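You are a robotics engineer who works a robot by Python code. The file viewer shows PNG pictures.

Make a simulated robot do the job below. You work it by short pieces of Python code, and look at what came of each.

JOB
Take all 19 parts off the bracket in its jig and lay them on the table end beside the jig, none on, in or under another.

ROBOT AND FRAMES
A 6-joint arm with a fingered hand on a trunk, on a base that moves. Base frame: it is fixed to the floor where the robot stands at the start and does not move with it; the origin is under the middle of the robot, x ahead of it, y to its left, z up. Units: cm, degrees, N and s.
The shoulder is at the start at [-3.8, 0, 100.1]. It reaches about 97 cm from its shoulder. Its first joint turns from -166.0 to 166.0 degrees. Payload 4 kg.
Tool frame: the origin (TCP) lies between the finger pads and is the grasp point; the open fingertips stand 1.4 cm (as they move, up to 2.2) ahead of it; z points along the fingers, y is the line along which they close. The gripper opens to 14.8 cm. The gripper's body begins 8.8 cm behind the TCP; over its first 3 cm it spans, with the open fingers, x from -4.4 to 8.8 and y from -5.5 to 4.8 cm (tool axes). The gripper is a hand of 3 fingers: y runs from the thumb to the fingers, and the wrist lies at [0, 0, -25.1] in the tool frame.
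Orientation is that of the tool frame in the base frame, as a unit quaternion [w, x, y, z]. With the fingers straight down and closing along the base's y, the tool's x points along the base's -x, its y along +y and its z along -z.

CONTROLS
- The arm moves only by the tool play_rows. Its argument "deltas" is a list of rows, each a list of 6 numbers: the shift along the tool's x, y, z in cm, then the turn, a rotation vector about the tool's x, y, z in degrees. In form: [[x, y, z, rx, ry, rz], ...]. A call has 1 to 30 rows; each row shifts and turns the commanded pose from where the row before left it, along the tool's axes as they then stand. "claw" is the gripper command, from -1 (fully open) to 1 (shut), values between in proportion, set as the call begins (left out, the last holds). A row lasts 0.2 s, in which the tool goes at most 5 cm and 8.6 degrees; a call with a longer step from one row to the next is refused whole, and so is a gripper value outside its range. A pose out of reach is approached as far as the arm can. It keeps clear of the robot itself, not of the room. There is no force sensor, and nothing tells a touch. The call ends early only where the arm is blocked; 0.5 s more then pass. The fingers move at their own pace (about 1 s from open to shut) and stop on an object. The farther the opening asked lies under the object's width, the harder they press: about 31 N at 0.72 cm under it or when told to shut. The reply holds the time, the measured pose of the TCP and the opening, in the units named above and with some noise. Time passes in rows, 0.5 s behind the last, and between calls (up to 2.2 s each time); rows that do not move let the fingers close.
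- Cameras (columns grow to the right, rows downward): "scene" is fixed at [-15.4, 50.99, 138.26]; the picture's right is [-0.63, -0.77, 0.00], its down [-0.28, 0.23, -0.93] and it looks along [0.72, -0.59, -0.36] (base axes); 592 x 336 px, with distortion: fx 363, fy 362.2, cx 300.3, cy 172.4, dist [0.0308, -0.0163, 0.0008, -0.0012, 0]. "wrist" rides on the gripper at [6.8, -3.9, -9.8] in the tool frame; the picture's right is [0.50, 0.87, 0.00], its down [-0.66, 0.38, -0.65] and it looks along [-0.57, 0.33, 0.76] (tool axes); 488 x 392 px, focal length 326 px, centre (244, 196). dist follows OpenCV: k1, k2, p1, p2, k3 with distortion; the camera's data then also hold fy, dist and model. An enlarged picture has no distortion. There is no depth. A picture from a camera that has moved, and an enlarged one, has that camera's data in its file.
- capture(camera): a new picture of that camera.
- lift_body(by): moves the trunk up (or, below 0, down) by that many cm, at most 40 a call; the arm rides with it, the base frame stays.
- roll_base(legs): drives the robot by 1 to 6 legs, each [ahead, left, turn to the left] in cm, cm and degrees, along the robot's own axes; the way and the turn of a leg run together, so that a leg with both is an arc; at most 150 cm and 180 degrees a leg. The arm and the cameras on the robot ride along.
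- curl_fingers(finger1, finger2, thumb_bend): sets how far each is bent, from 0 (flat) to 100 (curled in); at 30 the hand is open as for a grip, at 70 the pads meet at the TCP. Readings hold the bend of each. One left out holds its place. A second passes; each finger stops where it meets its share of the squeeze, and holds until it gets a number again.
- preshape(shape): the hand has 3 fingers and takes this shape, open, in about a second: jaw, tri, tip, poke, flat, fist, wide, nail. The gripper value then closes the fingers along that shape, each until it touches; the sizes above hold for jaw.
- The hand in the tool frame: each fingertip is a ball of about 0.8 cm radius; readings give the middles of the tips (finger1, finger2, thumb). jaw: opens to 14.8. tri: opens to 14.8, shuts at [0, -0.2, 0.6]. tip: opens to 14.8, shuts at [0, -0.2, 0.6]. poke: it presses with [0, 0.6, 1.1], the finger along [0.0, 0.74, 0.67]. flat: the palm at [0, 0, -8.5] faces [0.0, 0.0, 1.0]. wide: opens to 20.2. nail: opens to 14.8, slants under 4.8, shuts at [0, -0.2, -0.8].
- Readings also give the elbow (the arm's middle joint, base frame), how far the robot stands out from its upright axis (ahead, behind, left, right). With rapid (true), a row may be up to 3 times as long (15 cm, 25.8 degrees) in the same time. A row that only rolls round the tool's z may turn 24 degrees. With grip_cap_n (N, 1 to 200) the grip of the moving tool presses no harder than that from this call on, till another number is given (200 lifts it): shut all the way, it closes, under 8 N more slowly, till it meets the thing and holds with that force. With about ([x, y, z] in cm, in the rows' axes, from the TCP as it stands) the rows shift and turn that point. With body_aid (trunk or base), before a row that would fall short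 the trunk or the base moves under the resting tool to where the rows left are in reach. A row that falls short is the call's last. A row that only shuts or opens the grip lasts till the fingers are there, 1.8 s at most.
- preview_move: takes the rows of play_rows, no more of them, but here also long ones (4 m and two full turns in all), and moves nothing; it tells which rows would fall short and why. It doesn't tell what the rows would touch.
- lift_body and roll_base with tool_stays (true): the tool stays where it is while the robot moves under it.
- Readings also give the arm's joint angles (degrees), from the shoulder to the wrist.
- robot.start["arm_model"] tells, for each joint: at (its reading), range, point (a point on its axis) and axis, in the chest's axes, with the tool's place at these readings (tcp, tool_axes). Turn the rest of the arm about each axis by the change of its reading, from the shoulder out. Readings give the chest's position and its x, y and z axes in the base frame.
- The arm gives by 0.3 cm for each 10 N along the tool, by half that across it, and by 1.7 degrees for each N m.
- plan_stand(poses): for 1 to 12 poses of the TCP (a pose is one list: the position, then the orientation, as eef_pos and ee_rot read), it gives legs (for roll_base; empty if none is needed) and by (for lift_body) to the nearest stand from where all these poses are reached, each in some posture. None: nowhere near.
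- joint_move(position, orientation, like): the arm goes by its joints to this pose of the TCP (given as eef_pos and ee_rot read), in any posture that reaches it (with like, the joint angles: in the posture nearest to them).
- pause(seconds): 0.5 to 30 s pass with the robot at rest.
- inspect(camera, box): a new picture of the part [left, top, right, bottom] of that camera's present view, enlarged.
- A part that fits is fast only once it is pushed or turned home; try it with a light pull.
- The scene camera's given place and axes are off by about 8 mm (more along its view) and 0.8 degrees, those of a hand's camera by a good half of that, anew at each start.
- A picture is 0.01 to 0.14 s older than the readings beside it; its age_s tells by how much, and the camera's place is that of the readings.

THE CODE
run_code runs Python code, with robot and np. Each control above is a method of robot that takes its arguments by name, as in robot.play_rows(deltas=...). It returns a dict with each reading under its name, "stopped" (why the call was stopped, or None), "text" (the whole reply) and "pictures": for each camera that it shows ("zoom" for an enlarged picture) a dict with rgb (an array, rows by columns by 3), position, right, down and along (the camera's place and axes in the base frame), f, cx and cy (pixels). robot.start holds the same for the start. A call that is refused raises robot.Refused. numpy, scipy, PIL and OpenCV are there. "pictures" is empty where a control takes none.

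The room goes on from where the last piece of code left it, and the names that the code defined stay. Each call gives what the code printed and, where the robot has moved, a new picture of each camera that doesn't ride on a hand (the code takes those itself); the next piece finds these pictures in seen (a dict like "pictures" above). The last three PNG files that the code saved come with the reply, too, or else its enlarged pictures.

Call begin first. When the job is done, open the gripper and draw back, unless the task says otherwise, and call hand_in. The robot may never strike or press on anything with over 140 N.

Request:
begin()

```text
The code runs in /workdir/runs/start0.
t: 0.0
eef_pos: [25.97, -22.77, 106.65]
ee_rot: [0.0, -0.001, 1.0, -0.001]
gripper_width: 14.81
shape: jaw
bend: [30.0, 30.0, 30.0]
fingertips: [[7.11, 4.12, 0.61], [-7.13, 4.12, 0.64], [0.02, -8.22, 0.55]]
joint angles: [44.9, -9.4, 0.0, 107.0, 8.3, 74.5, -136.5]
elbow: [2.29, 1.64, 137.07]
trunk travel left (down, up): [-15.0, 16.7]
robot x, y, heading: [-0.21, -0.47, 0.1]
stands out: [34.2, 31.6, 35.8, 31.9]
chest position: [-6.72, -0.01, 100.61]
chest axes: [[0.9806, 0.0, -0.196], [0.0, 1.0, 0.0], [0.196, 0.0, 0.9806]]
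at 0 s; pictures: scene
```

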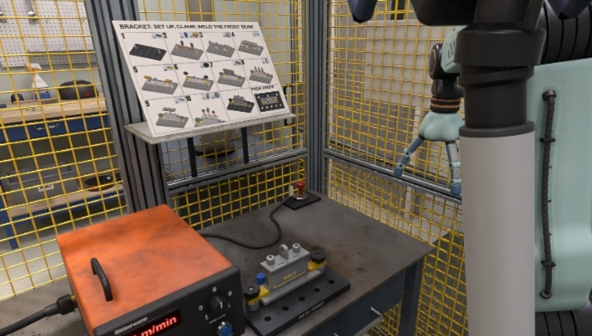

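```python
import numpy as np, json
from PIL import Image
print({k:(v if k!='pictures' else None) for k,v in robot.start.items()})
def sv(p,name,scale=1):
    im=Image.fromarray(p['rgb'])
    if scale!=1: im=im.resize((int(im.width*scale),int(im.height*scale)),Image.LANCZOS)
    im.save(name)
r=robot.inspect(camera='scene',box=[105,10,300,145]); sv(r['pictures']['zoom'],'a.png')
print(r['text'], r['pictures']['zoom']['rgb'].shape)
r=robot.inspect(camera='scene',box=[230,230,360,336]); sv(r['pictures']['zoom'],'b.png')
r=robot.capture(camera='wrist'); sv(r['pictures']['wrist'],'c.png',2)
print(r['text'])
```

```text
{'stopped': None, 'text': 't: 0.0\neef_pos: [25.97, -22.77, 106.65]\nee_rot: [0.0, -0.001, 1.0, -0.001]\ngripper_width: 14.81\nshape: jaw\nbend: [30.0, 30.0, 30.0]\nfingertips: [[7.11, 4.12, 0.61], [-7.13, 4.12, 0.64], [0.02, -8.22, 0.55]]\njoint angles: [44.9, -9.4, 0.0, 107.0, 8.3, 74.5, -136.5]\nelbow: [2.29, 1.64, 137.07]\ntrunk travel left (down, up): [-15.0, 16.7]\nrobot x, y, heading: [-0.21, -0.47, 0.1]\nstands out: [34.2, 31.6, 35.8, 31.9]\nchest position: [-6.72, -0.01, 100.61]\nchest axes: [[0.9806, 0.0, -0.196], [0.0, 1.0, 0.0], [0.196, 0.0, 0.9806]]', 't': 0.0, 'eef_pos': [25.97, -22.77, 106.65], 'ee_rot': [0.0, -0.001, 1.0, -0.001], 'gripper_width': 14.81, 'shape': 'jaw', 'bend': [30.0, 30.0, 30.0], 'fingertips': [[7.11, 4.12, 0.61], [-7.13, 4.12, 0.64], [0.02, -8.22, 0.55]], 'joint angles': [44.9, -9.4, 0.0, 107.0, 8.3, 74.5, -136.5], 'elbow': [2.29, 1.64, 137.07], 'trunk travel left (down, up)': [-15.0, 16.7], 'robot x, y, heading': [-0.21, -0.47, 0.1], 'stands out': [34.2, 31.6, 35.8, 31.9], 'chest position': [-6.72, -0.01, 100.61], 'chest axes': [[0.9806, 0.0, -0.196], [0.0, 1.0, 0.0], [0.196, 0.0, 0.9806]], 'pictures': None, 'arm_model': {'at':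 [44.87, -9.43, 0.0, 107.03, 8.26, 74.49, -136.53], 'range': [[-164.0, 164.0], [-84.0, 118.0], [0.0, 0.0], [2.0, 147.0], [-164.0, 164.0], [-115.0, 115.0], [-172.0, 172.0]], 'point': [[3.0, 0.0, -16.75], [3.0, 0.0, 0.0], [1.7, 1.3, 11.08], [1.31, 1.68, 37.56], [9.44, -6.41, 39.86], [25.94, -22.84, 36.75], [27.32, -22.84, 29.89]], 'axis': [[0.0, 0.0, -1.0], [0.7055, 0.7087, 0.0], [0.0, 0.0, 0.0], [0.7055, 0.7087, 0.0], [0.7025, -0.6993, -0.1323], [0.7117, 0.6879, 0.1424], [0.1962, 0.0001, -0.9806]], 'slides': [False, False, False, False, False, False, False], 'tcp': [30.86, -22.84, 12.17], 'tool_axes': [[-0.9806, 0.0, -0.1962], [0.0, 1.0, 0.0001], [0.1962, 0.0001, -0.9806]]}}
2.48 times; it has an f, cx and cy of its own (335, 592, 3)
taken
at 0 s; pictures: a.png, b.png, c.png
```

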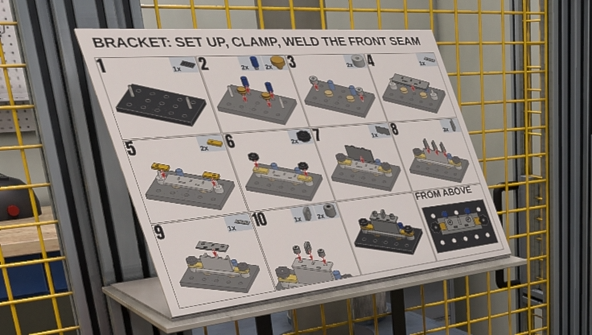

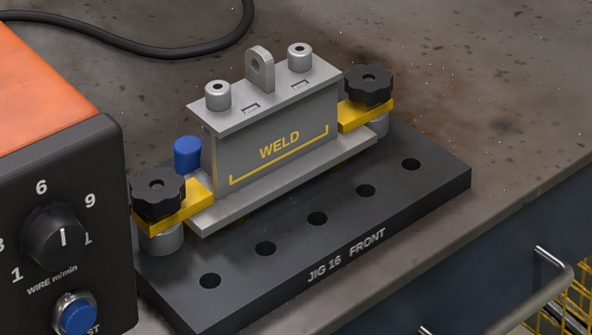

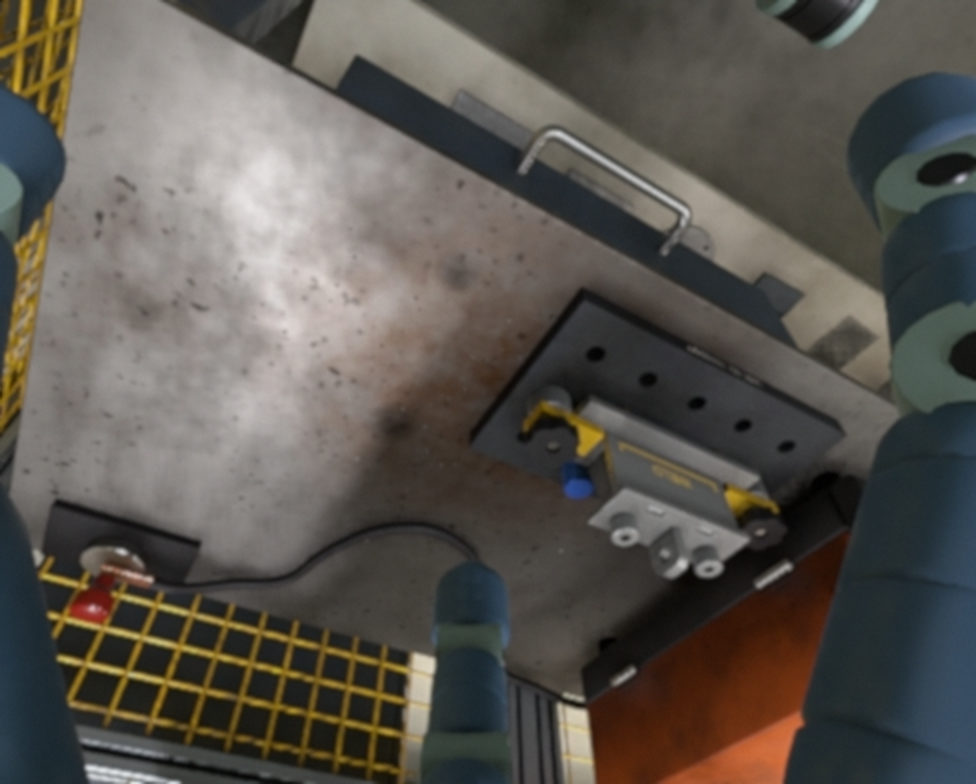

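```python
ims=[]
for box in ([120,28,200,75],[185,28,265,75],[125,58,205,105]):
    r=robot.inspect(camera='scene',box=box); ims.append(r['pictures']['zoom'])
for i,p in enumerate(ims): sv(p,f'{i}.png',2)
```

```text
at 0 s; pictures: 0.png, 1.png, 2.png
```

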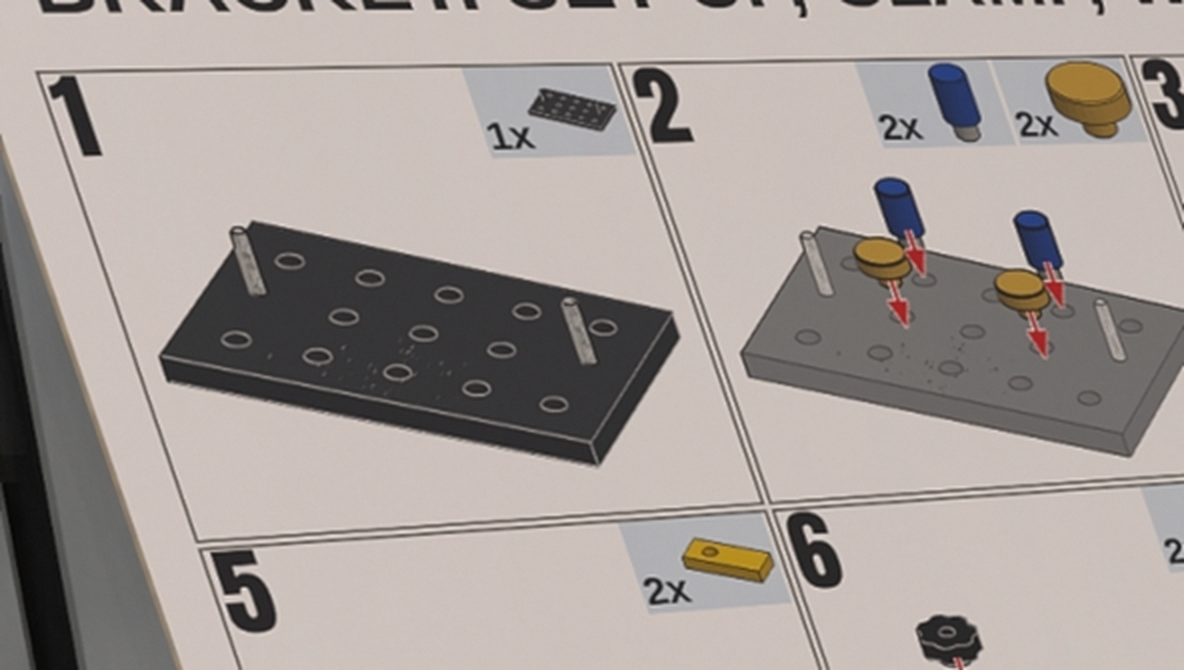

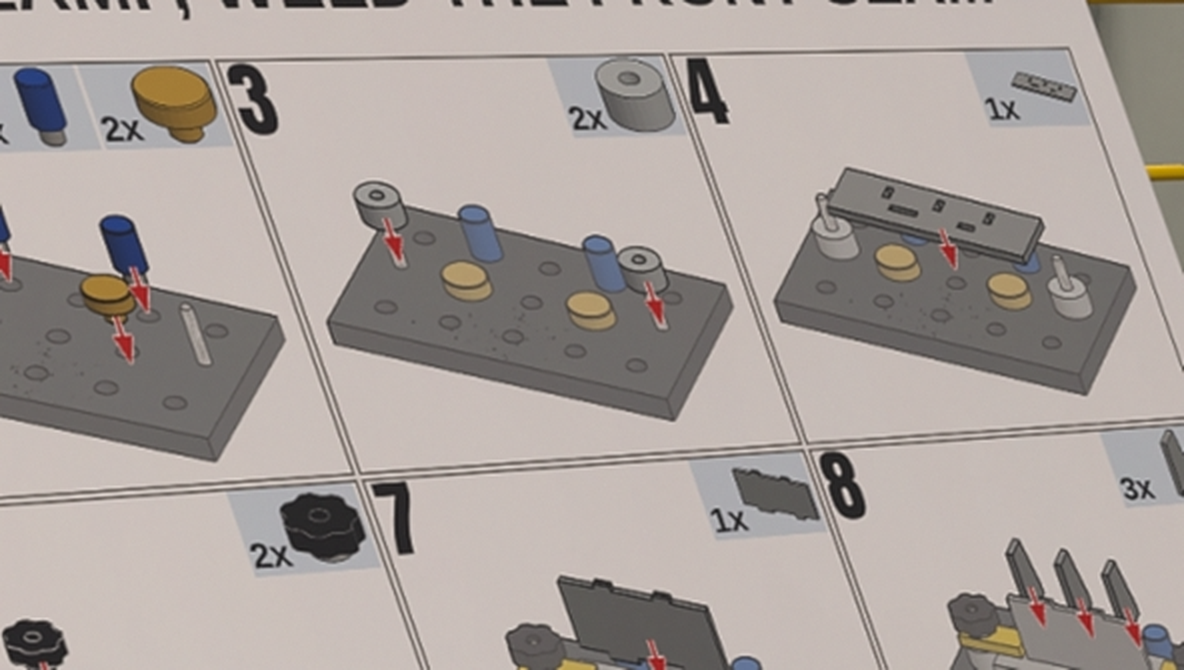

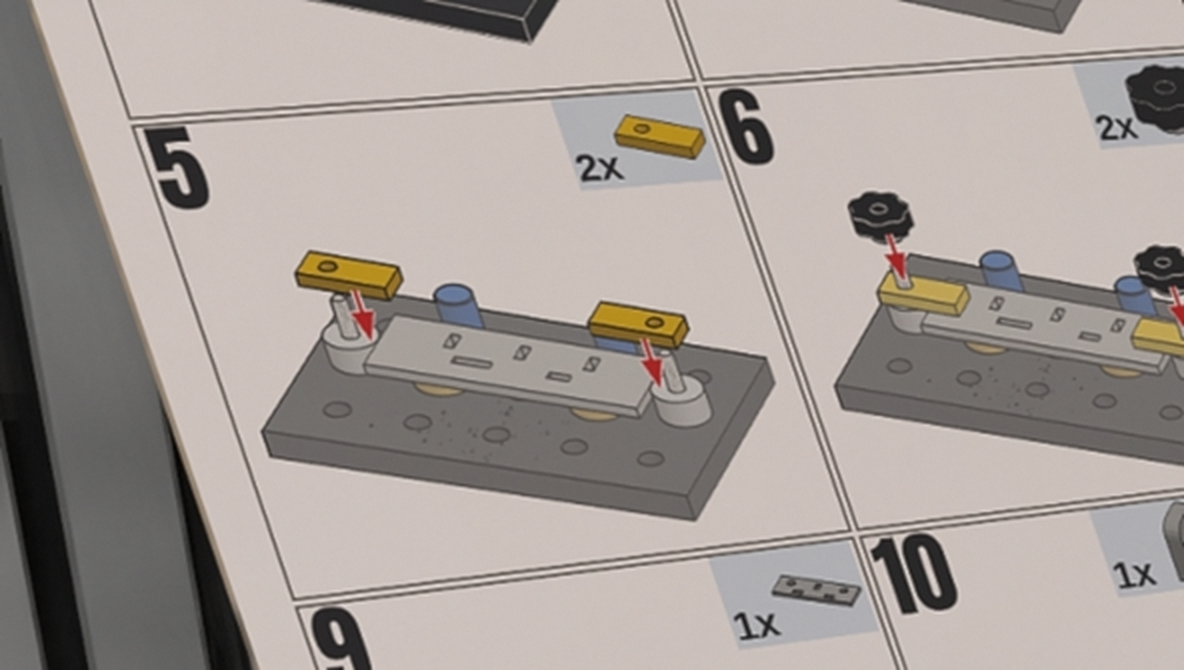

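```python
ims=[]
for box in ([200,55,280,102],[140,88,220,135],[212,80,292,127]):
    r=robot.inspect(camera='scene',box=box); ims.append(r['pictures']['zoom'])
for i,p in enumerate(ims): sv(p,f'{i}.png',2)
```

```text
at 0 s; pictures: 0.png, 1.png, 2.png
```

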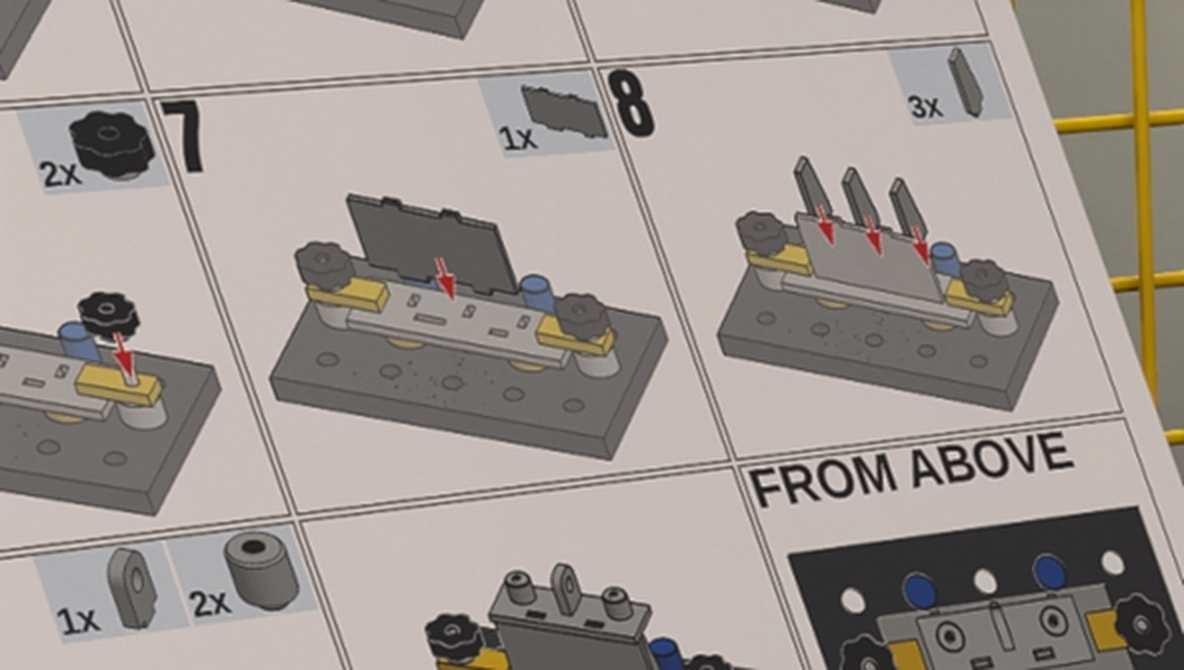

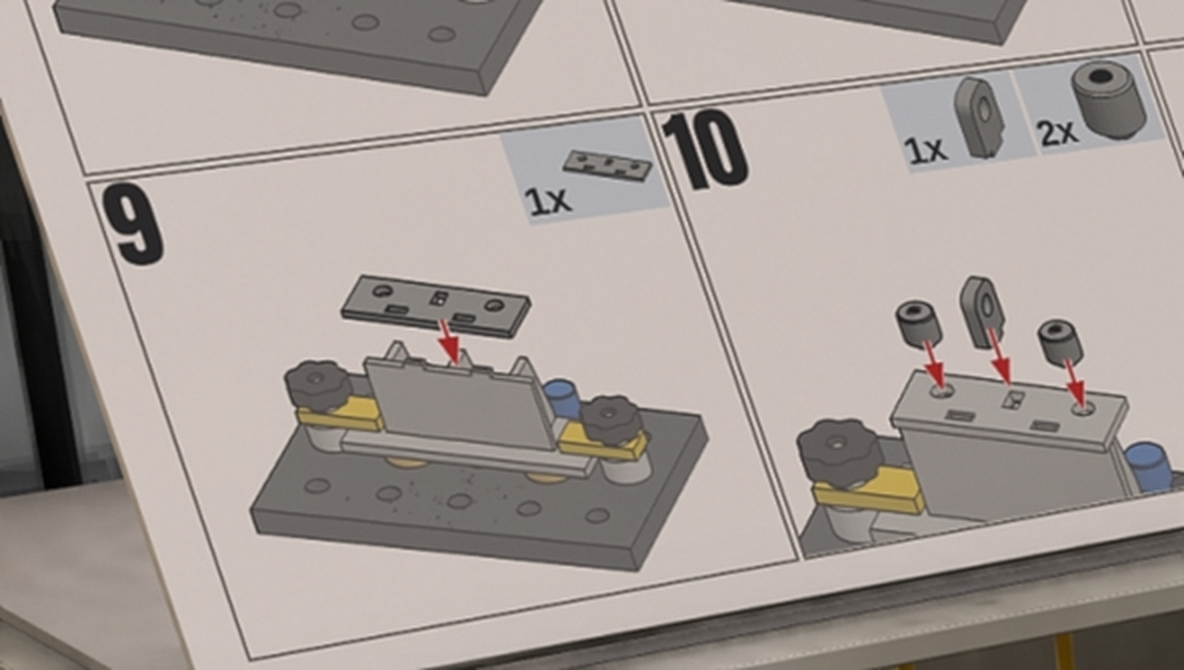

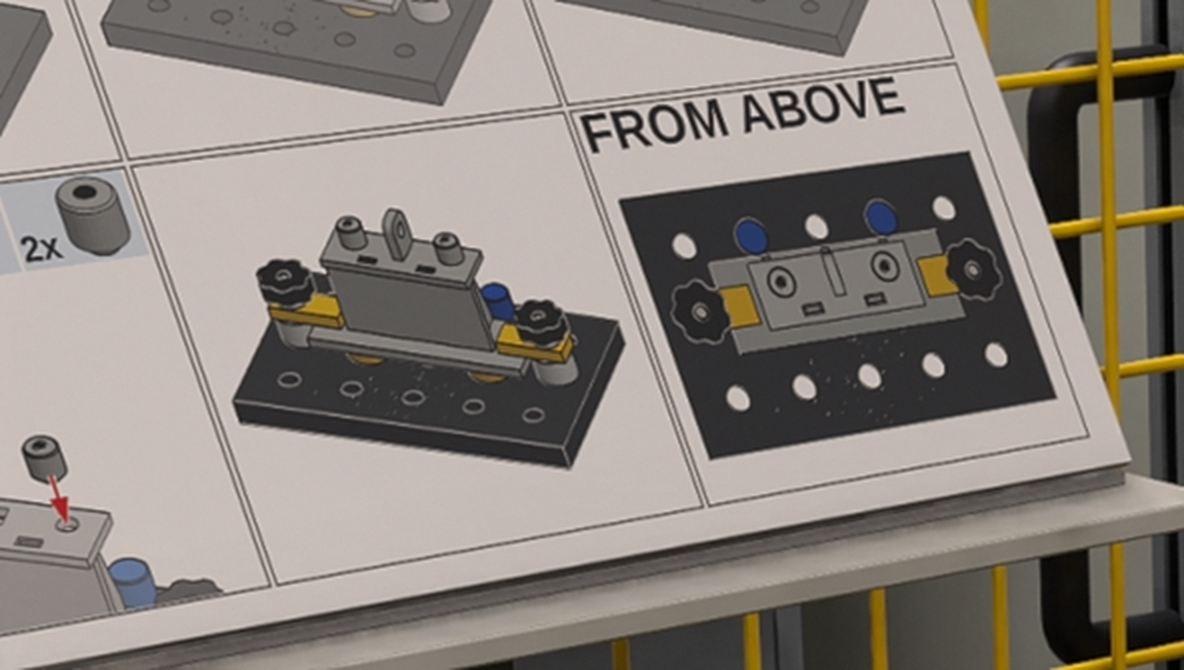

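```python
import cv2
from scipy.spatial.transform import Rotation as Rot
def ray(p,u,v):
    f=p['f']; fy=p.get('fy',f)
    x=(u-p['cx'])/f; y=(v-p['cy'])/fy
    if p.get('dist') is not None and np.any(p.get('dist')):
        K=np.array([[f,0,p['cx']],[0,fy,p['cy']],[0,0,1.]])
        x,y=cv2.undistortPoints(np.array([[[u,v]]],float),K,np.array(p['dist'],float))[0,0]
    d=np.array(p['right'])*x+np.array(p['down'])*y+np.array(p['along'])
    return np.array(p['position'],float),d/np.linalg.norm(d)
def tri(*obs):
    A=np.zeros((3,3));b=np.zeros(3);rs=[]
    for p,u,v in obs:
        o,d=ray(p,u,v);M=np.eye(3)-np.outer(d,d);A+=M;b+=M@o;rs.append((o,M))
    X=np.linalg.solve(A,b)
    return X.round(2),[round(float(np.linalg.norm(M@(X-o))),2) for o,M in rs]
def onz(p,u,v,z):
    o,d=ray(p,u,v);return (o+d*(z-o[2])/d[2]).round(2)
def proj(p,X):
    X=np.array(X,float)-np.array(p['position'])
    z=X@np.array(p['along'])
    return np.array([p['cx']+p['f']*(X@np.array(p['right']))/z,p['cy']+p.get('fy',p['f'])*(X@np.array(p['down']))/z])
S0=robot.start['pictures']['scene']
Z0=robot.inspect(camera='scene',box=[230,230,360,336])['pictures']['zoom']
W0=robot.capture(camera='wrist')['pictures']['wrist']
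for p in (S0,Z0,W0): print({k:v for k,v in p.items() if k!='rgb'})
print(tri((Z0,471,168),(W0,583/2,290/2)))
print('boss R',tri((Z0,300,49),(W0,625/2,537/2)))
print('boss L',tri((Z0,217,86),(W0,710/2,567/2)))
print('knob R',tri((Z0,368,75),(W0,553/2,446/2)))
print('knob L',tri((Z0,157,184),(W0,760/2,534/2)))
for a,b in zip([(411,164),(365,191),(317,218),(265,248),(210,280)],[(596,354),(648,379),(697,403),(743,425),(787,446)]):
    print(tri((Z0,*a),(W0,b[0]/2,b[1]/2)))
```

```text
{'position': array([-15.4 ,  50.99, 138.26]), 'right': array([-0.634 , -0.7733,  0.    ]), 'down': array([-0.2797,  0.2293, -0.9323]), 'along': array([ 0.721 , -0.5911, -0.3616]), 'f': 363.0, 'cx': 300.3, 'cy': 172.4, 'fy': 362.2, 'dist': array([ 0.0308, -0.0163,  0.0008, -0.0012,  0.    ]), 'model': 'radial', 'age_s': 0.04}
{'position': array([-15.4 ,  50.99, 138.26]), 'right': array([-0.634 , -0.7733,  0.    ]), 'down': array([-0.2797,  0.2293, -0.9323]), 'along': array([ 0.721 , -0.5911, -0.3616]), 'f': 1153.0, 'cx': 312.6, 'cy': -182.8, 'age_s': 0.04}
{'position': array([ 19.17, -26.78, 116.4 ]), 'right': array([-0.5004,  0.8658,  0.0011]), 'down': array([0.6548, 0.3776, 0.6548]), 'along': array([ 0.5666,  0.3283, -0.7558]), 'f': 326.3, 'cx': 244.0, 'cy': 196.0, 'age_s': 0.034}
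(array([36.97, -8.69, 76.95]), [0.18, 0.18])
boss R (array([47.4 ,  1.08, 87.45]), [0.41, 0.41])
boss L (array([47.39,  9.18, 87.35]), [0.31, 0.31])
knob R (array([46.3 , -5.47, 82.63]), [0.28, 0.28])
knob L (array([46.37, 15.63, 82.3 ]), [0.51, 0.51])
(array([40.51, -4.94, 77.39]), [0.5, 0.5])
(array([40.57,  0.1 , 77.23]), [0.5, 0.5])
(array([40.56,  5.08, 77.24]), [0.5, 0.5])
(array([40.58, 10.12, 77.15]), [0.5, 0.5])
(array([40.53, 15.15, 77.14]), [0.51, 0.51])
at 0 s; pictures: 011_zoom.png
```

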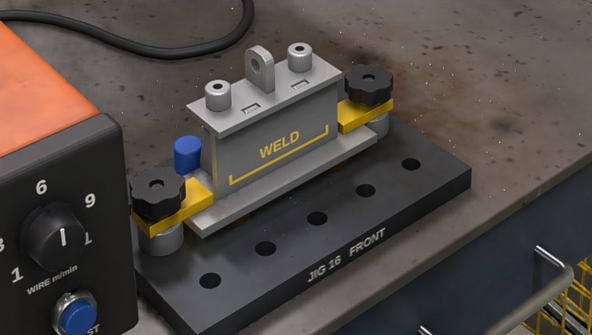

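```python
Z=[[0]*6]
def show(r): print(r['t'],r['eef_pos'],r['ee_rot'],r['gripper_width'],r['bend'],r['fingertips'],r['stopped'])
ims=[]
for sh in ['jaw','tip','nail']:
    r=robot.preshape(shape=sh); print(sh); show(r)
    for c in [-0.5,0,0.3,0.5,0.7,0.85,1]:
        r=robot.play_rows(deltas=Z,claw=c); print(c,end=' '); show(r)
        if c in (0.5,):
            ims.append(robot.inspect(camera='scene',box=[385,90,485,210])['pictures']['zoom']['rgb'])
print(r['text'], r['pictures'].keys())
Image.fromarray(np.hstack([i[:,130:470] for i in ims])).save('a.png')
```

```text
jaw
0.9 [25.97, -22.77, 106.65] [0.0, -0.001, 1.0, -0.001] 14.81 [30.0, 30.0, 30.0] [[7.11, 4.12, 0.61], [-7.13, 4.12, 0.64], [0.02, -8.22, 0.55]] None
-0.5 2.4 [25.97, -22.77, 106.65] [0.0, -0.001, 1.0, -0.001] 10.78 [40.0, 40.0, 41.0] [[5.5, 3.17, 0.66], [-5.5, 3.18, 0.58], [-0.01, -6.33, 0.56]] None
0 4.0 [25.97, -22.77, 106.65] [0.0, -0.001, 1.0, -0.001] 7.39 [50.0, 50.0, 50.0] [[3.83, 2.17, 0.59], [-3.82, 2.29, 0.57], [0.05, -4.52, 0.58]] None
0.3 5.0 [25.97, -22.77, 106.65] [0.0, -0.001, 1.0, -0.001] 4.73 [59.0, 59.0, 57.0] [[2.5, 1.4, 0.55], [-2.43, 1.45, 0.43], [-0.01, -3.23, 0.55]] None
0.5 6.0 [25.97, -22.77, 106.65] [0.0, -0.001, 1.0, -0.001] 3.56 [61.0, 61.0, 60.0] [[2.07, 1.2, 0.46], [-2.09, 1.18, 0.5], [0.02, -2.48, 0.53]] None
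0.7 7.2 [25.97, -22.77, 106.65] [0.0, -0.001, 1.0, -0.001] 2.23 [65.0, 65.0, 64.0] [[1.64, 0.92, 0.56], [-1.6, 0.98, 0.64], [-0.05, -1.89, 0.64]] None
0.85 8.3 [25.97, -22.77, 106.65] [0.0, -0.001, 1.0, -0.001] 1.04 [70.0, 70.0, 67.0] [[0.85, 0.35, 0.45], [-0.9, 0.36, 0.44], [0.08, -1.08, 0.61]] None
1 9.2 [25.97, -22.77, 106.65] [0.0, -0.001, 1.0, -0.001] 0.0 [71.0, 71.0, 70.0] [[0.54, 0.28, 0.58], [-0.51, 0.36, 0.53], [-0.03, -0.56, 0.53]] None
tip
10.2 [25.97, -22.77, 106.65] [0.0, -0.001, 1.0, -0.001] 13.86 [34.0, 34.0, 33.0] [[6.38, 3.73, 0.88], [-6.4, 3.68, 0.91], [0.0, -7.59, 0.76]] None
-0.5 12.3 [25.97, -22.77, 106.65] [0.0, -0.001, 1.0, -0.001] 10.82 [40.0, 40.0, 41.0] [[5.52, 3.02, 0.59], [-5.5, 3.1, 0.52], [0.01, -6.29, 0.62]] None
0 13.8 [25.97, -22.77, 106.65] [0.0, -0.001, 1.0, -0.001] 7.24 [51.0, 51.0, 50.0] [[3.83, 2.16, 0.61], [-3.8, 2.15, 0.57], [-0.02, -4.51, 0.64]] None
0.3 14.9 [25.97, -22.77, 106.65] [0.0, -0.001, 1.0, -0.001] 4.99 [57.0, 57.0, 57.0] [[2.93, 1.72, 0.59], [-2.93, 1.77, 0.63], [-0.07, -3.31, 0.63]] None
0.5 16.2 [25.97, -22.77, 106.65] [0.0, -0.001, 1.0, -0.001] 3.6 [60.0, 60.0, 60.0] [[2.15, 1.24, 0.56], [-2.24, 1.33, 0.59], [-0.04, -2.63, 0.6]] None
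0.7 17.4 [25.97, -22.77, 106.65] [0.0, -0.001, 1.0, -0.001] 2.26 [66.0, 66.0, 64.0] [[1.37, 0.79, 0.5], [-1.41, 0.81, 0.55], [0.1, -1.86, 0.51]] None
0.85 18.2 [25.97, -22.77, 106.65] [0.0, -0.001, 1.0, -0.001] 1.02 [67.0, 67.0, 67.0] [[1.06, 0.66, 0.61], [-1.05, 0.77, 0.58], [0.04, -1.34, 0.63]] None
1 19.1 [25.97, -22.77, 106.65] [0.0, -0.001, 1.0, -0.001] 0.0 [71.0, 71.0, 70.0] [[0.48, 0.33, 0.59], [-0.5, 0.29, 0.57], [-0.04, -0.53, 0.58]] None
nail
20.0 [25.97, -22.77, 106.65] [0.0, -0.001, 1.0, -0.001] 14.11 [32.0, 32.0, 32.0] [[6.71, 3.77, 0.83], [-6.68, 3.86, 0.77], [-0.04, -7.87, 0.82]] None
-0.5 21.6 [25.97, -22.77, 106.65] [0.0, -0.001, 1.0, -0.001] 10.74 [40.0, 40.0, 41.0] [[5.5, 3.05, 0.6], [-5.51, 3.22, 0.6], [-0.04, -6.29, 0.6]] None
0 23.1 [25.97, -22.77, 106.65] [0.0, -0.001, 1.0, -0.001] 7.14 [51.0, 52.0, 50.0] [[3.73, 2.07, 0.58], [-3.6, 2.09, 0.53], [-0.01, -4.33, 0.56]] None
0.3 24.2 [25.97, -22.77, 106.65] [0.0, -0.001, 1.0, -0.001] 5.11 [60.0, 60.0, 49.0] [[2.75, 1.66, -0.55], [-2.8, 1.57, -0.65], [0.01, -3.31, -0.45]] None
0.5 25.2 [25.97, -22.77, 106.65] [0.0, -0.001, 1.0, -0.001] 3.83 [64.0, 64.0, 53.0] [[2.33, 1.34, -0.8], [-2.25, 1.25, -0.8], [-0.06, -2.73, -0.77]] None
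0.7 26.5 [25.97, -22.77, 106.65] [0.0, -0.001, 1.0, -0.001] 2.02 [72.0, 72.0, 57.0] [[1.39, 0.81, -1.03], [-1.42, 0.78, -0.96], [0.07, -1.81, -0.83]] None
0.85 27.6 [25.97, -22.77, 106.65] [0.0, -0.001, 1.0, -0.001] 1.02 [73.0, 72.0, 60.0] [[1.13, 0.58, -0.76], [-1.08, 0.64, -0.81], [-0.02, -1.31, -0.81]] None
1 28.5 [25.97, -22.77, 106.65] [0.0, -0.001, 1.0, -0.001] 0.03 [74.0, 74.0, 64.0] [[0.69, 0.25, -0.7], [-0.67, 0.43, -0.69], [0.0, -0.69, -0.76]] None
t: 28.5
eef_pos: [25.97, -22.77, 106.65]
ee_rot: [0.0, -0.001, 1.0, -0.001]
gripper_width: 0.03
shape: nail
bend: [74.0, 74.0, 64.0]
fingertips: [[0.69, 0.25, -0.7], [-0.67, 0.43, -0.69], [0.0, -0.69, -0.76]]
joint angles: [44.9, -9.4, 0.0, 107.0, 8.3, 74.5, -136.5]
elbow: [2.29, 1.64, 137.07]
joints allow a turn about the tool's z of: [300.0, -30.0]
trunk travel left (down, up): [-15.0, 16.7]
robot x, y, heading: [-0.21, -0.47, 0.1]
stands out: [31.8, 31.6, 35.8, 29.1]
chest position: [-6.72, -0.01, 100.61]
chest axes: [[0.9806, 0.0, -0.196], [0.0, 1.0, 0.0], [0.196, 0.0, 0.9806]] dict_keys([])
at 28 s; pictures: scene, a.png
```

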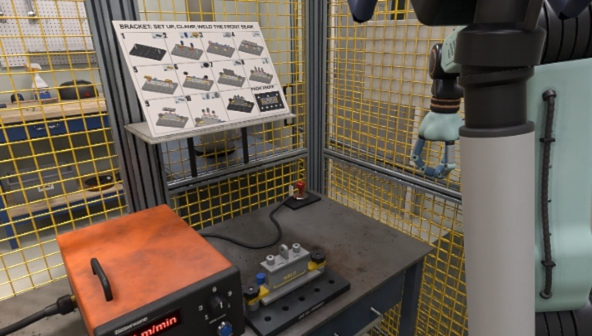

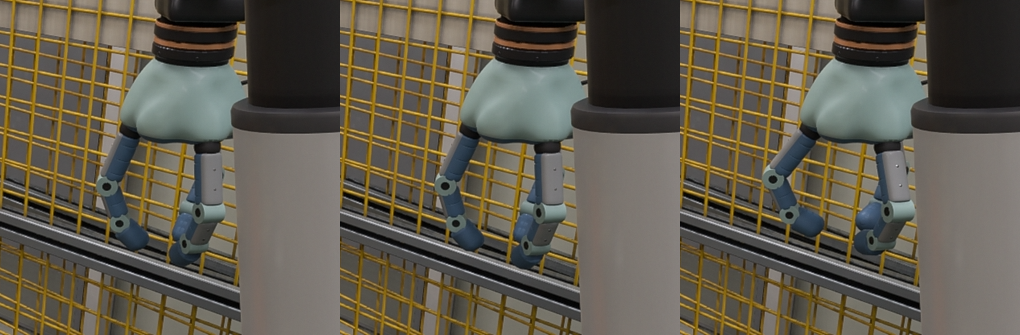

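```python
R0=np.diag([-1.,1,-1])
def Ryaw(psi): return Rot.from_euler('z',psi,degrees=True).as_matrix()@R0
def q2R(q): return Rot.from_quat([q[1],q[2],q[3],q[0]]).as_matrix()
def R2q(R):
    q=Rot.from_matrix(R).as_quat(); return [float(q[3]),float(q[0]),float(q[1]),float(q[2])]
class St: pass
st=St(); st.r=r; st.p=np.array(r['eef_pos']); st.R=q2R(r['ee_rot'])
def upd(r):
    st.r=r; return r
def resync():
    st.p=np.array(st.r['eef_pos']); st.R=q2R(st.r['ee_rot'])
def mkrows(p0,Ra,p1,Rb,step,astep):
    rv=Rot.from_matrix(Ra.T@Rb).as_rotvec(); ang=np.degrees(np.linalg.norm(rv))
    n=max(1,int(np.ceil(max(np.linalg.norm(p1-p0)/step,ang/astep)-1e-9)))
    rows=[];Rc=Ra.copy();dR=Rot.from_rotvec(rv/n).as_matrix()
    for i in range(n):
        rows.append([float(x) for x in np.r_[Rc.T@((p1-p0)/n),np.degrees(rv/n)]]); Rc=Rc@dR
    return rows
def go(p=None,R=None,step=3.0,astep=7.0,verbose=False,**kw):
    p=st.p.copy() if p is None else np.array(p,float)
    if R is None: R=st.R
    elif np.isscalar(R): R=Ryaw(R)
    rows=mkrows(st.p,st.R,p,R,step,astep)
    for i in range(0,len(rows),30):
        r=upd(robot.play_rows(deltas=rows[i:i+30],**kw))
        if r['stopped']:
            print('STOPPED',r['stopped'],r['text']); resync(); raise RuntimeError('stopped')
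    st.p=p;st.R=R
    e=np.array(r['eef_pos'])-p; ea=np.degrees(Rot.from_matrix(q2R(r['ee_rot'])@R.T).as_rotvec())
    if verbose or np.linalg.norm(e)>0.3 or np.linalg.norm(ea)>1: print('go',p.round(2),'err',e.round(2),ea.round(1),'w',r['gripper_width'])
    if np.linalg.norm(e)>1.5: print(r['text']); raise RuntimeError('short')
    return r
def cap(): 
    r=robot.capture(camera='wrist'); p=r['pictures']['wrist']; p['tcp']=np.array(st.r['eef_pos']); p['R']=q2R(st.r['ee_rot']); return p
def zoom(cam,box):
    p=robot.inspect(camera=cam,box=[int(b) for b in box])['pictures']['zoom']; p['tcp']=np.array(st.r['eef_pos']); p['R']=q2R(st.r['ee_rot']); return p
for n,(u,v) in dict(tabFR=(432,247),tabBR=(312,192),clampbase=(301,207),cable=(255,246)).items(): print(n,onz(S0,u,v,75))
for n,(u,v) in dict(a=(160,0),b=(895,410),c=(80,0),d=(10,490),e=(400,525),f=(560,690),g=(200,542),h=(58,500),i=(860,480),j=(590,700)).items(): print(n,onz(W0,u/2,v/2,75))
print('welder top FR',tri((S0,237,267),(W0,850/2,535/2)))
for z in (90,95,100): print(z,[onz(S0,u,v,z) for u,v in [(237,267),(170,206),(58,236),(95,330)]])
for z in (105,110,115): print(z,[onz(S0,u,v,z) for u,v in [(295,115),(150,143),(125,126)]])
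```

```text
tabFR [ 34.33 -43.28  75.  ]
tabBR [ 89.83 -41.68  75.  ]
clampbase [ 81.9  -29.13  75.  ]
cable [69.99 -0.53 75.  ]
a [ 34.47 -38.8   75.  ]
b [34.48 22.58 75.  ]
c [ 36.67 -42.62  75.  ]
d [ 84.04 -42.45  75.  ]
e [70.22 -7.59 75.  ]
f [92.64 27.27 75.  ]
g [ 83.27 -24.52  75.  ]
h [ 83.34 -38.26  75.  ]
i [42.12 27.4  75.  ]
j [93.09 32.72 75.  ]
welder top FR (array([43.07, 18.74, 87.78]), [3.11, 3.11])
90 [array([45.18, 19.26, 90.  ]), array([83.97, 19.3 , 90.  ]), array([85.21, 47.1 , 90.  ]), array([45.08, 47.09, 90.  ])]
95 [array([38.9 , 22.55, 95.  ]), array([73.68, 22.59, 95.  ]), array([74.79, 47.51, 95.  ]), array([38.82, 47.49, 95.  ])]
100 [array([ 32.62,  25.84, 100.  ]), array([ 63.38,  25.87, 100.  ]), array([ 64.36,  47.91, 100.  ]), array([ 32.55,  47.9 , 100.  ])]
105 [array([105.03, -44.81, 105.  ]), array([101.32,  17.12, 105.  ]), array([129.8 ,  16.77, 105.  ])]
110 [array([ 86.92, -30.41, 110.  ]), array([ 83.77,  22.21, 110.  ]), array([107.97,  21.92, 110.  ])]
115 [array([ 68.82, -16.01, 115.  ]), array([ 66.23,  27.31, 115.  ]), array([ 86.14,  27.06, 115.  ])]
at 28 s; pictures: none, as the robot has not moved
```

```python
upd(robot.preshape(shape='jaw'))
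V={}
def look(name,p,psi,target=(46,5,82),half=(110,88),**kw):
    go(p,psi,**kw); w=cap(); u,v=proj(w,target)
    u=np.clip(u,half[0],488-half[0]); v=np.clip(v,half[1],392-half[1])
    z=zoom('wrist',[u-half[0],v-half[1],u+half[0],v+half[1]]); V[name]=z; V[name+'w']=w
    sv(z,name+'.png',2); print(name,z['rgb'].shape,z['f'],st.r['joint angles'],st.r['eef_pos'],st.r['chest position'])
    return z
look('v1',(36,-1,103),0,half=(140,112))
look('v2',(46,-7,103),60,half=(140,112))
go((50,-7,106),0)
look('v3',(46,14,108),-120,half=(140,112))
```

```text
v1 (392, 488, 3) 568.7 [1.8, -7.7, 0.0, 108.1, 0.2, 68.3, -91.8] [35.87, -1.06, 102.84] [-6.73, -0.01, 100.61]
v2 (392, 488, 3) 568.7 [9.4, 8.5, 0.0, 86.7, 2.1, 74.0, -159.6] [46.09, -7.12, 102.92] [-6.71, -0.01, 100.61]
v3 (392, 488, 3) 568.7 [-18.3, 10.2, 0.0, 76.3, -3.6, 82.7, 48.6] [46.16, 14.05, 107.98] [-6.72, -0.03, 100.61]
at 41 s; pictures: scene, v1.png, v2.png, v3.png
```

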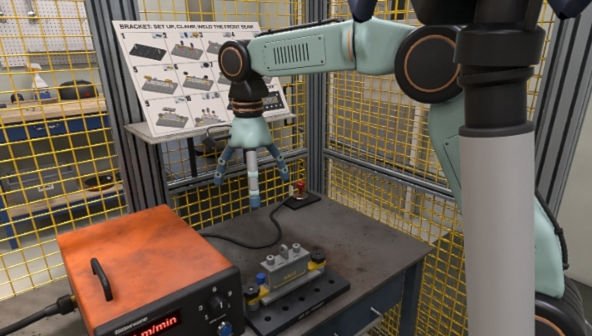

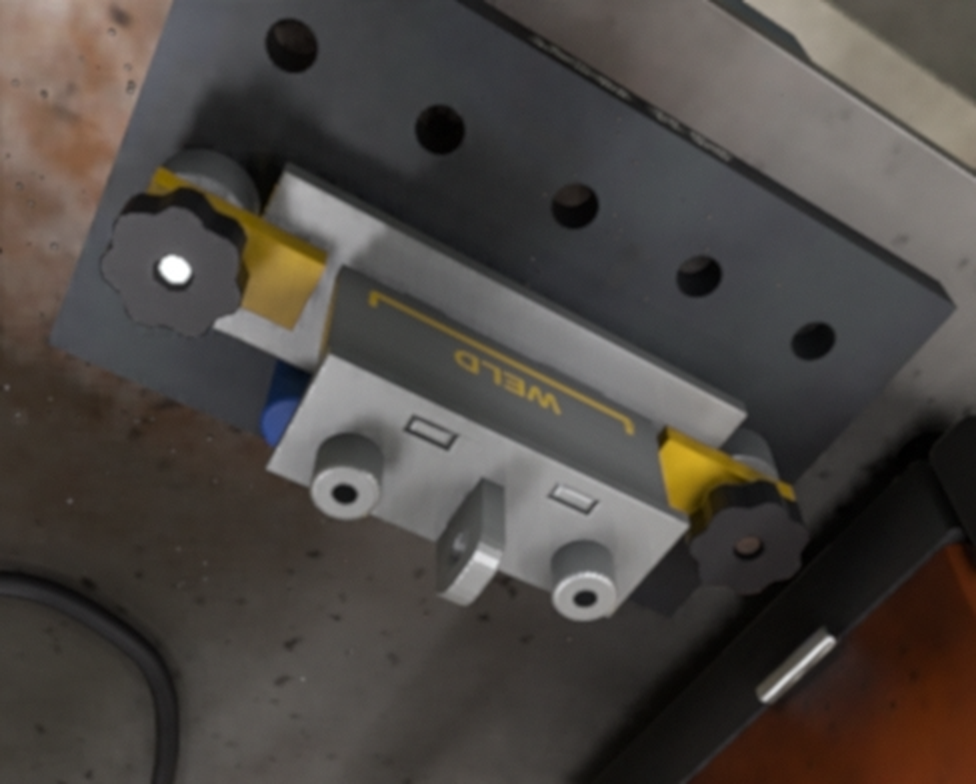

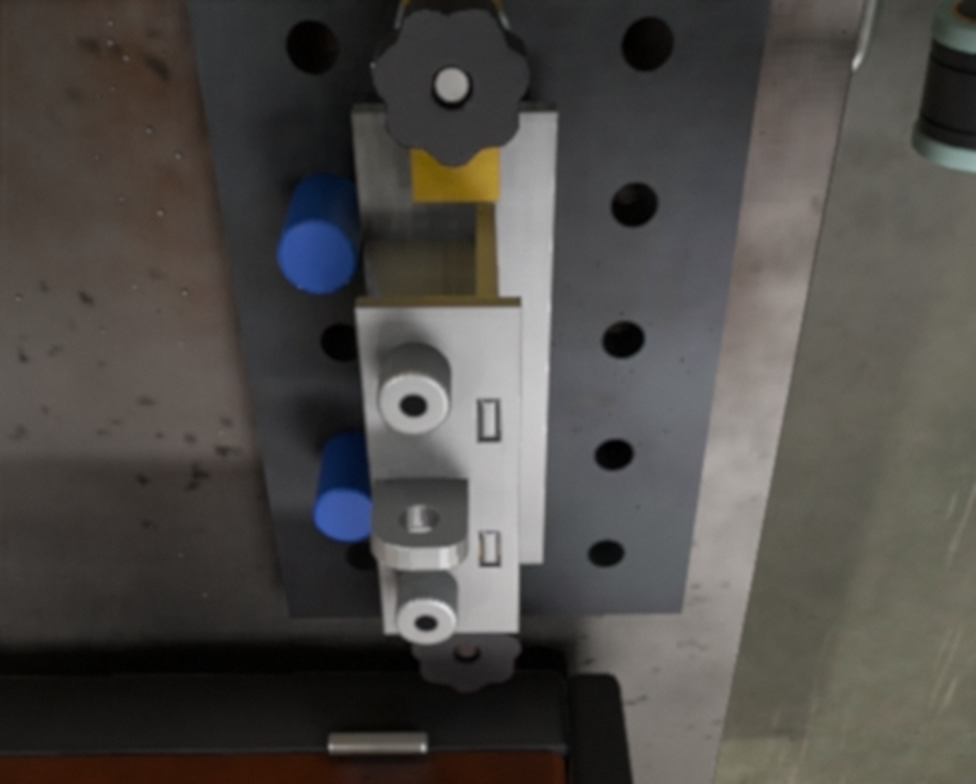

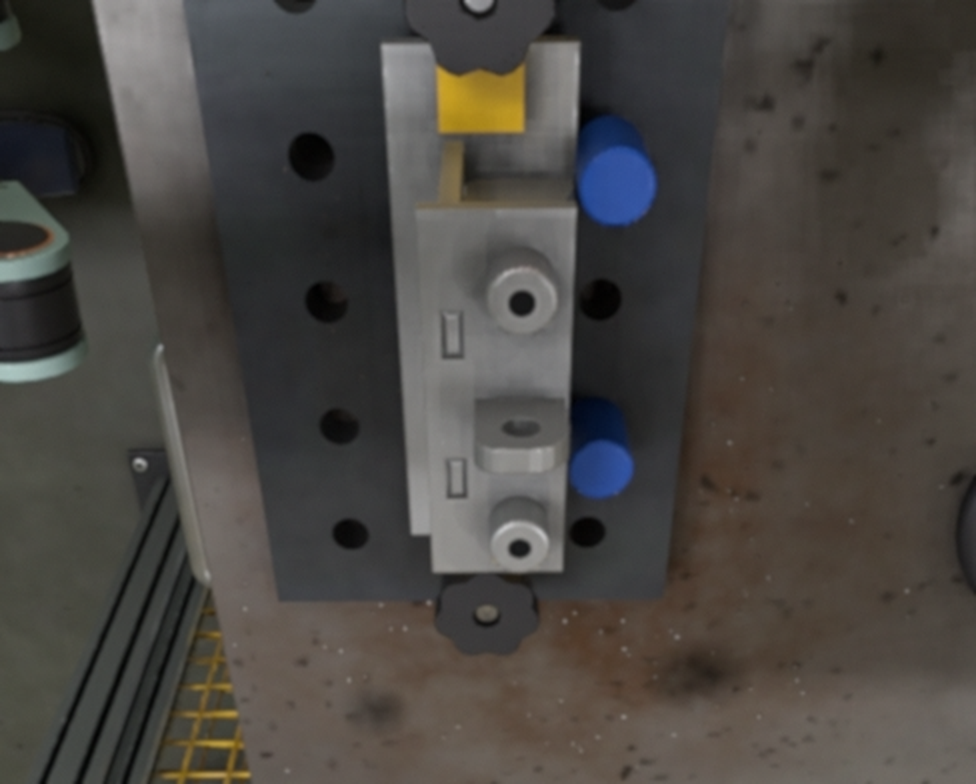

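```python
from scipy.optimize import least_squares
W0['tcp']=np.array([25.97,-22.77,106.65]); W0['R']=q2R([0.0,-0.001,1.0,-0.001]); V['w0']=W0; V['z0']=Z0
OBS={'v1':dict(F0=(292,45),F1=(439,129),F2=(575,206),F3=(698,276),F4=(813,341),bR=(345,493),bL=(584,598),kR=(175,269),kL=(748,546),tFR=(329,354),tFL=(686,521),tRR=(267,468),pFR=(286,170),pFL=(746,414),jFL=(953,307),jRR=(50,342)),
'v2':dict(F0=(647,43),F1=(634,204),F2=(623,339),F3=(614,454),F4=(606,553),R0=(313,47),bR=(414,405),bL=(426,623),kR=(452,86),tFR=(520,305),tRR=(357,307),tFL=(519,632),tRL=(385,633),pFR=(557,112),pRR=(353,112),pFL=(542,563),jFL=(681,612),jRL=(290,616),uR=(317,255),uL=(345,515)),
'v3':dict(F3=(311,157),F2=(326,301),F1=(339,426),F0=(350,533),R0=(587,532),bL=(522,302),bR=(519,548),kR=(486,613),kL=(479,0),tFL=(416,209),tRL=(575,208),tFR=(433,571),tRR=(562,571),pFL=(383,43),pFR=(412,534),jFR=(279,600),jRR=(664,597),uL=(617,188),uR=(602,470)),
'w0':dict(F0=(596,354),F1=(648,379),F2=(697,403),F3=(743,425),F4=(787,446),bR=(625,537),bL=(710,567),jRR=(472,440),jFL=(845,433)),
'z0':{k:(2*a,2*b) for k,(a,b) in dict(F0=(411,164),F1=(365,191),F2=(317,218),F3=(265,248),F4=(210,280),bR=(300,49),bL=(217,86),jFR=(471,168),tFL=(218,132),tRL=(186,106),tFR=(343,72),pFL=(200,231),pFR=(377,134),uL=(187,143)).items()}}
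CAL=dict(w=np.zeros(6),s=np.zeros(6))
def fix(p,cal=None):
    cal=cal or CAL
    q=dict(p); A=np.array([p['right'],p['down'],p['along']]).T
    c=cal['s'] if abs(p['position'][0]+15.4)<0.01 else cal['w']
    q['position']=np.array(p['position'])+A@c[:3]
    B=A@Rot.from_rotvec(np.radians(c[3:])).as_matrix()
    q['right'],q['down'],q['along']=B.T
    return q
def BA():
    names=[n for n in sorted({n for o in OBS.values() for n in o}) if sum(n in o for o in OBS.values())>=2]
    X0=[tri(*[(V[v],o[n][0]/2,o[n][1]/2) for v,o in OBS.items() if n in o])[0] for n in names]
    def res(x):
        cal=dict(w=x[:6],s=x[6:12]);P=dict(zip(names,x[12:].reshape(-1,3)));e=[]
        for v,o in OBS.items():
            q=fix(V[v],cal)
            for n in o:
                if n in P: e+=list((proj(q,P[n])-np.array(o[n])/2)/0.7)
        return np.r_[e,x[:3]/0.4,x[3:6]/0.5,x[6:9]/0.8,x[9:12]/0.8]
    s=least_squares(res,np.r_[np.zeros(12),np.ravel(X0)],loss='soft_l1')
    CAL['w']=s.x[:6];CAL['s']=s.x[6:12]
    print(s.x[:12].round(2),np.sqrt(np.mean(s.fun**2)),np.abs(s.fun).max())
    P=dict(zip(names,s.x[12:].reshape(-1,3)))
    return P
P=BA()
for n in P: print(n,P[n].round(2))
```

```text
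[ 0.55 -0.14  0.18  0.82 -0.12  0.35  0.19 -0.35  0.11 -0.59 -0.35  0.73] 0.8362267754112723 3.295241875318311
F0 [40.53 -4.43 76.15]
F1 [40.54  0.63 76.15]
F2 [40.54  5.69 76.22]
F3 [40.55 10.72 76.24]
F4 [40.56 15.76 76.25]
R0 [50.67 -4.44 76.18]
bL [47.49  9.71 86.61]
bR [47.47  1.65 86.62]
jFL [37.11 19.42 75.94]
jFR [37.03 -7.92 76.12]
jRR [54.24 -7.99 75.97]
kL [46.33 16.16 81.51]
kR [46.35 -4.91 81.28]
pFL [43.38 14.55 78.16]
pFR [43.33 -3.14 78.21]
tFL [44.55 11.71 84.97]
tFR [44.58 -0.37 84.94]
tRL [48.99 11.69 84.95]
tRR [48.98 -0.37 84.98]
uL [50.71 10.69 79.87]
uR [50.71  0.58 79.79]
at 41 s; pictures: none, as the robot has not moved
```

```python
def Rt(psi,axis,ang):
    ax=np.array(axis,float); ax/=np.linalg.norm(ax)
    return Rot.from_rotvec(np.radians(ang)*ax).as_matrix()@Ryaw(psi)
go((44,0,108),-30)
# camera looks straight down: tilt fingers toward -x
look('v4',(38,5,102),Rt(-30,(0,1,0),28),half=(150,120))
go((38,-5,106),-30)
go((42,-5,106),Rt(-30,(0,1,0),-35))
w=cap(); V['sh']=w; sv(w,'sh.png',2)
go((38,-5,106),0)
look('v5',(36,-8,94),Rt(15,(1,-1,0),22),half=(140,112))
```

```text
v4 (392, 488, 3) 530.7 [-5.9, 14.7, 0.0, 83.2, 1.7, 98.3, -54.1] [38.05, 4.89, 102.07] [-6.74, -0.01, 100.61]
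v5 (392, 488, 3) 568.7 [26.6, -4.7, 0.0, 125.4, 36.0, 47.2, -155.0] [35.88, -7.96, 93.88] [-6.72, -0.0, 100.61]
at 51 s; pictures: scene, v4.png, sh.png, v5.png
```

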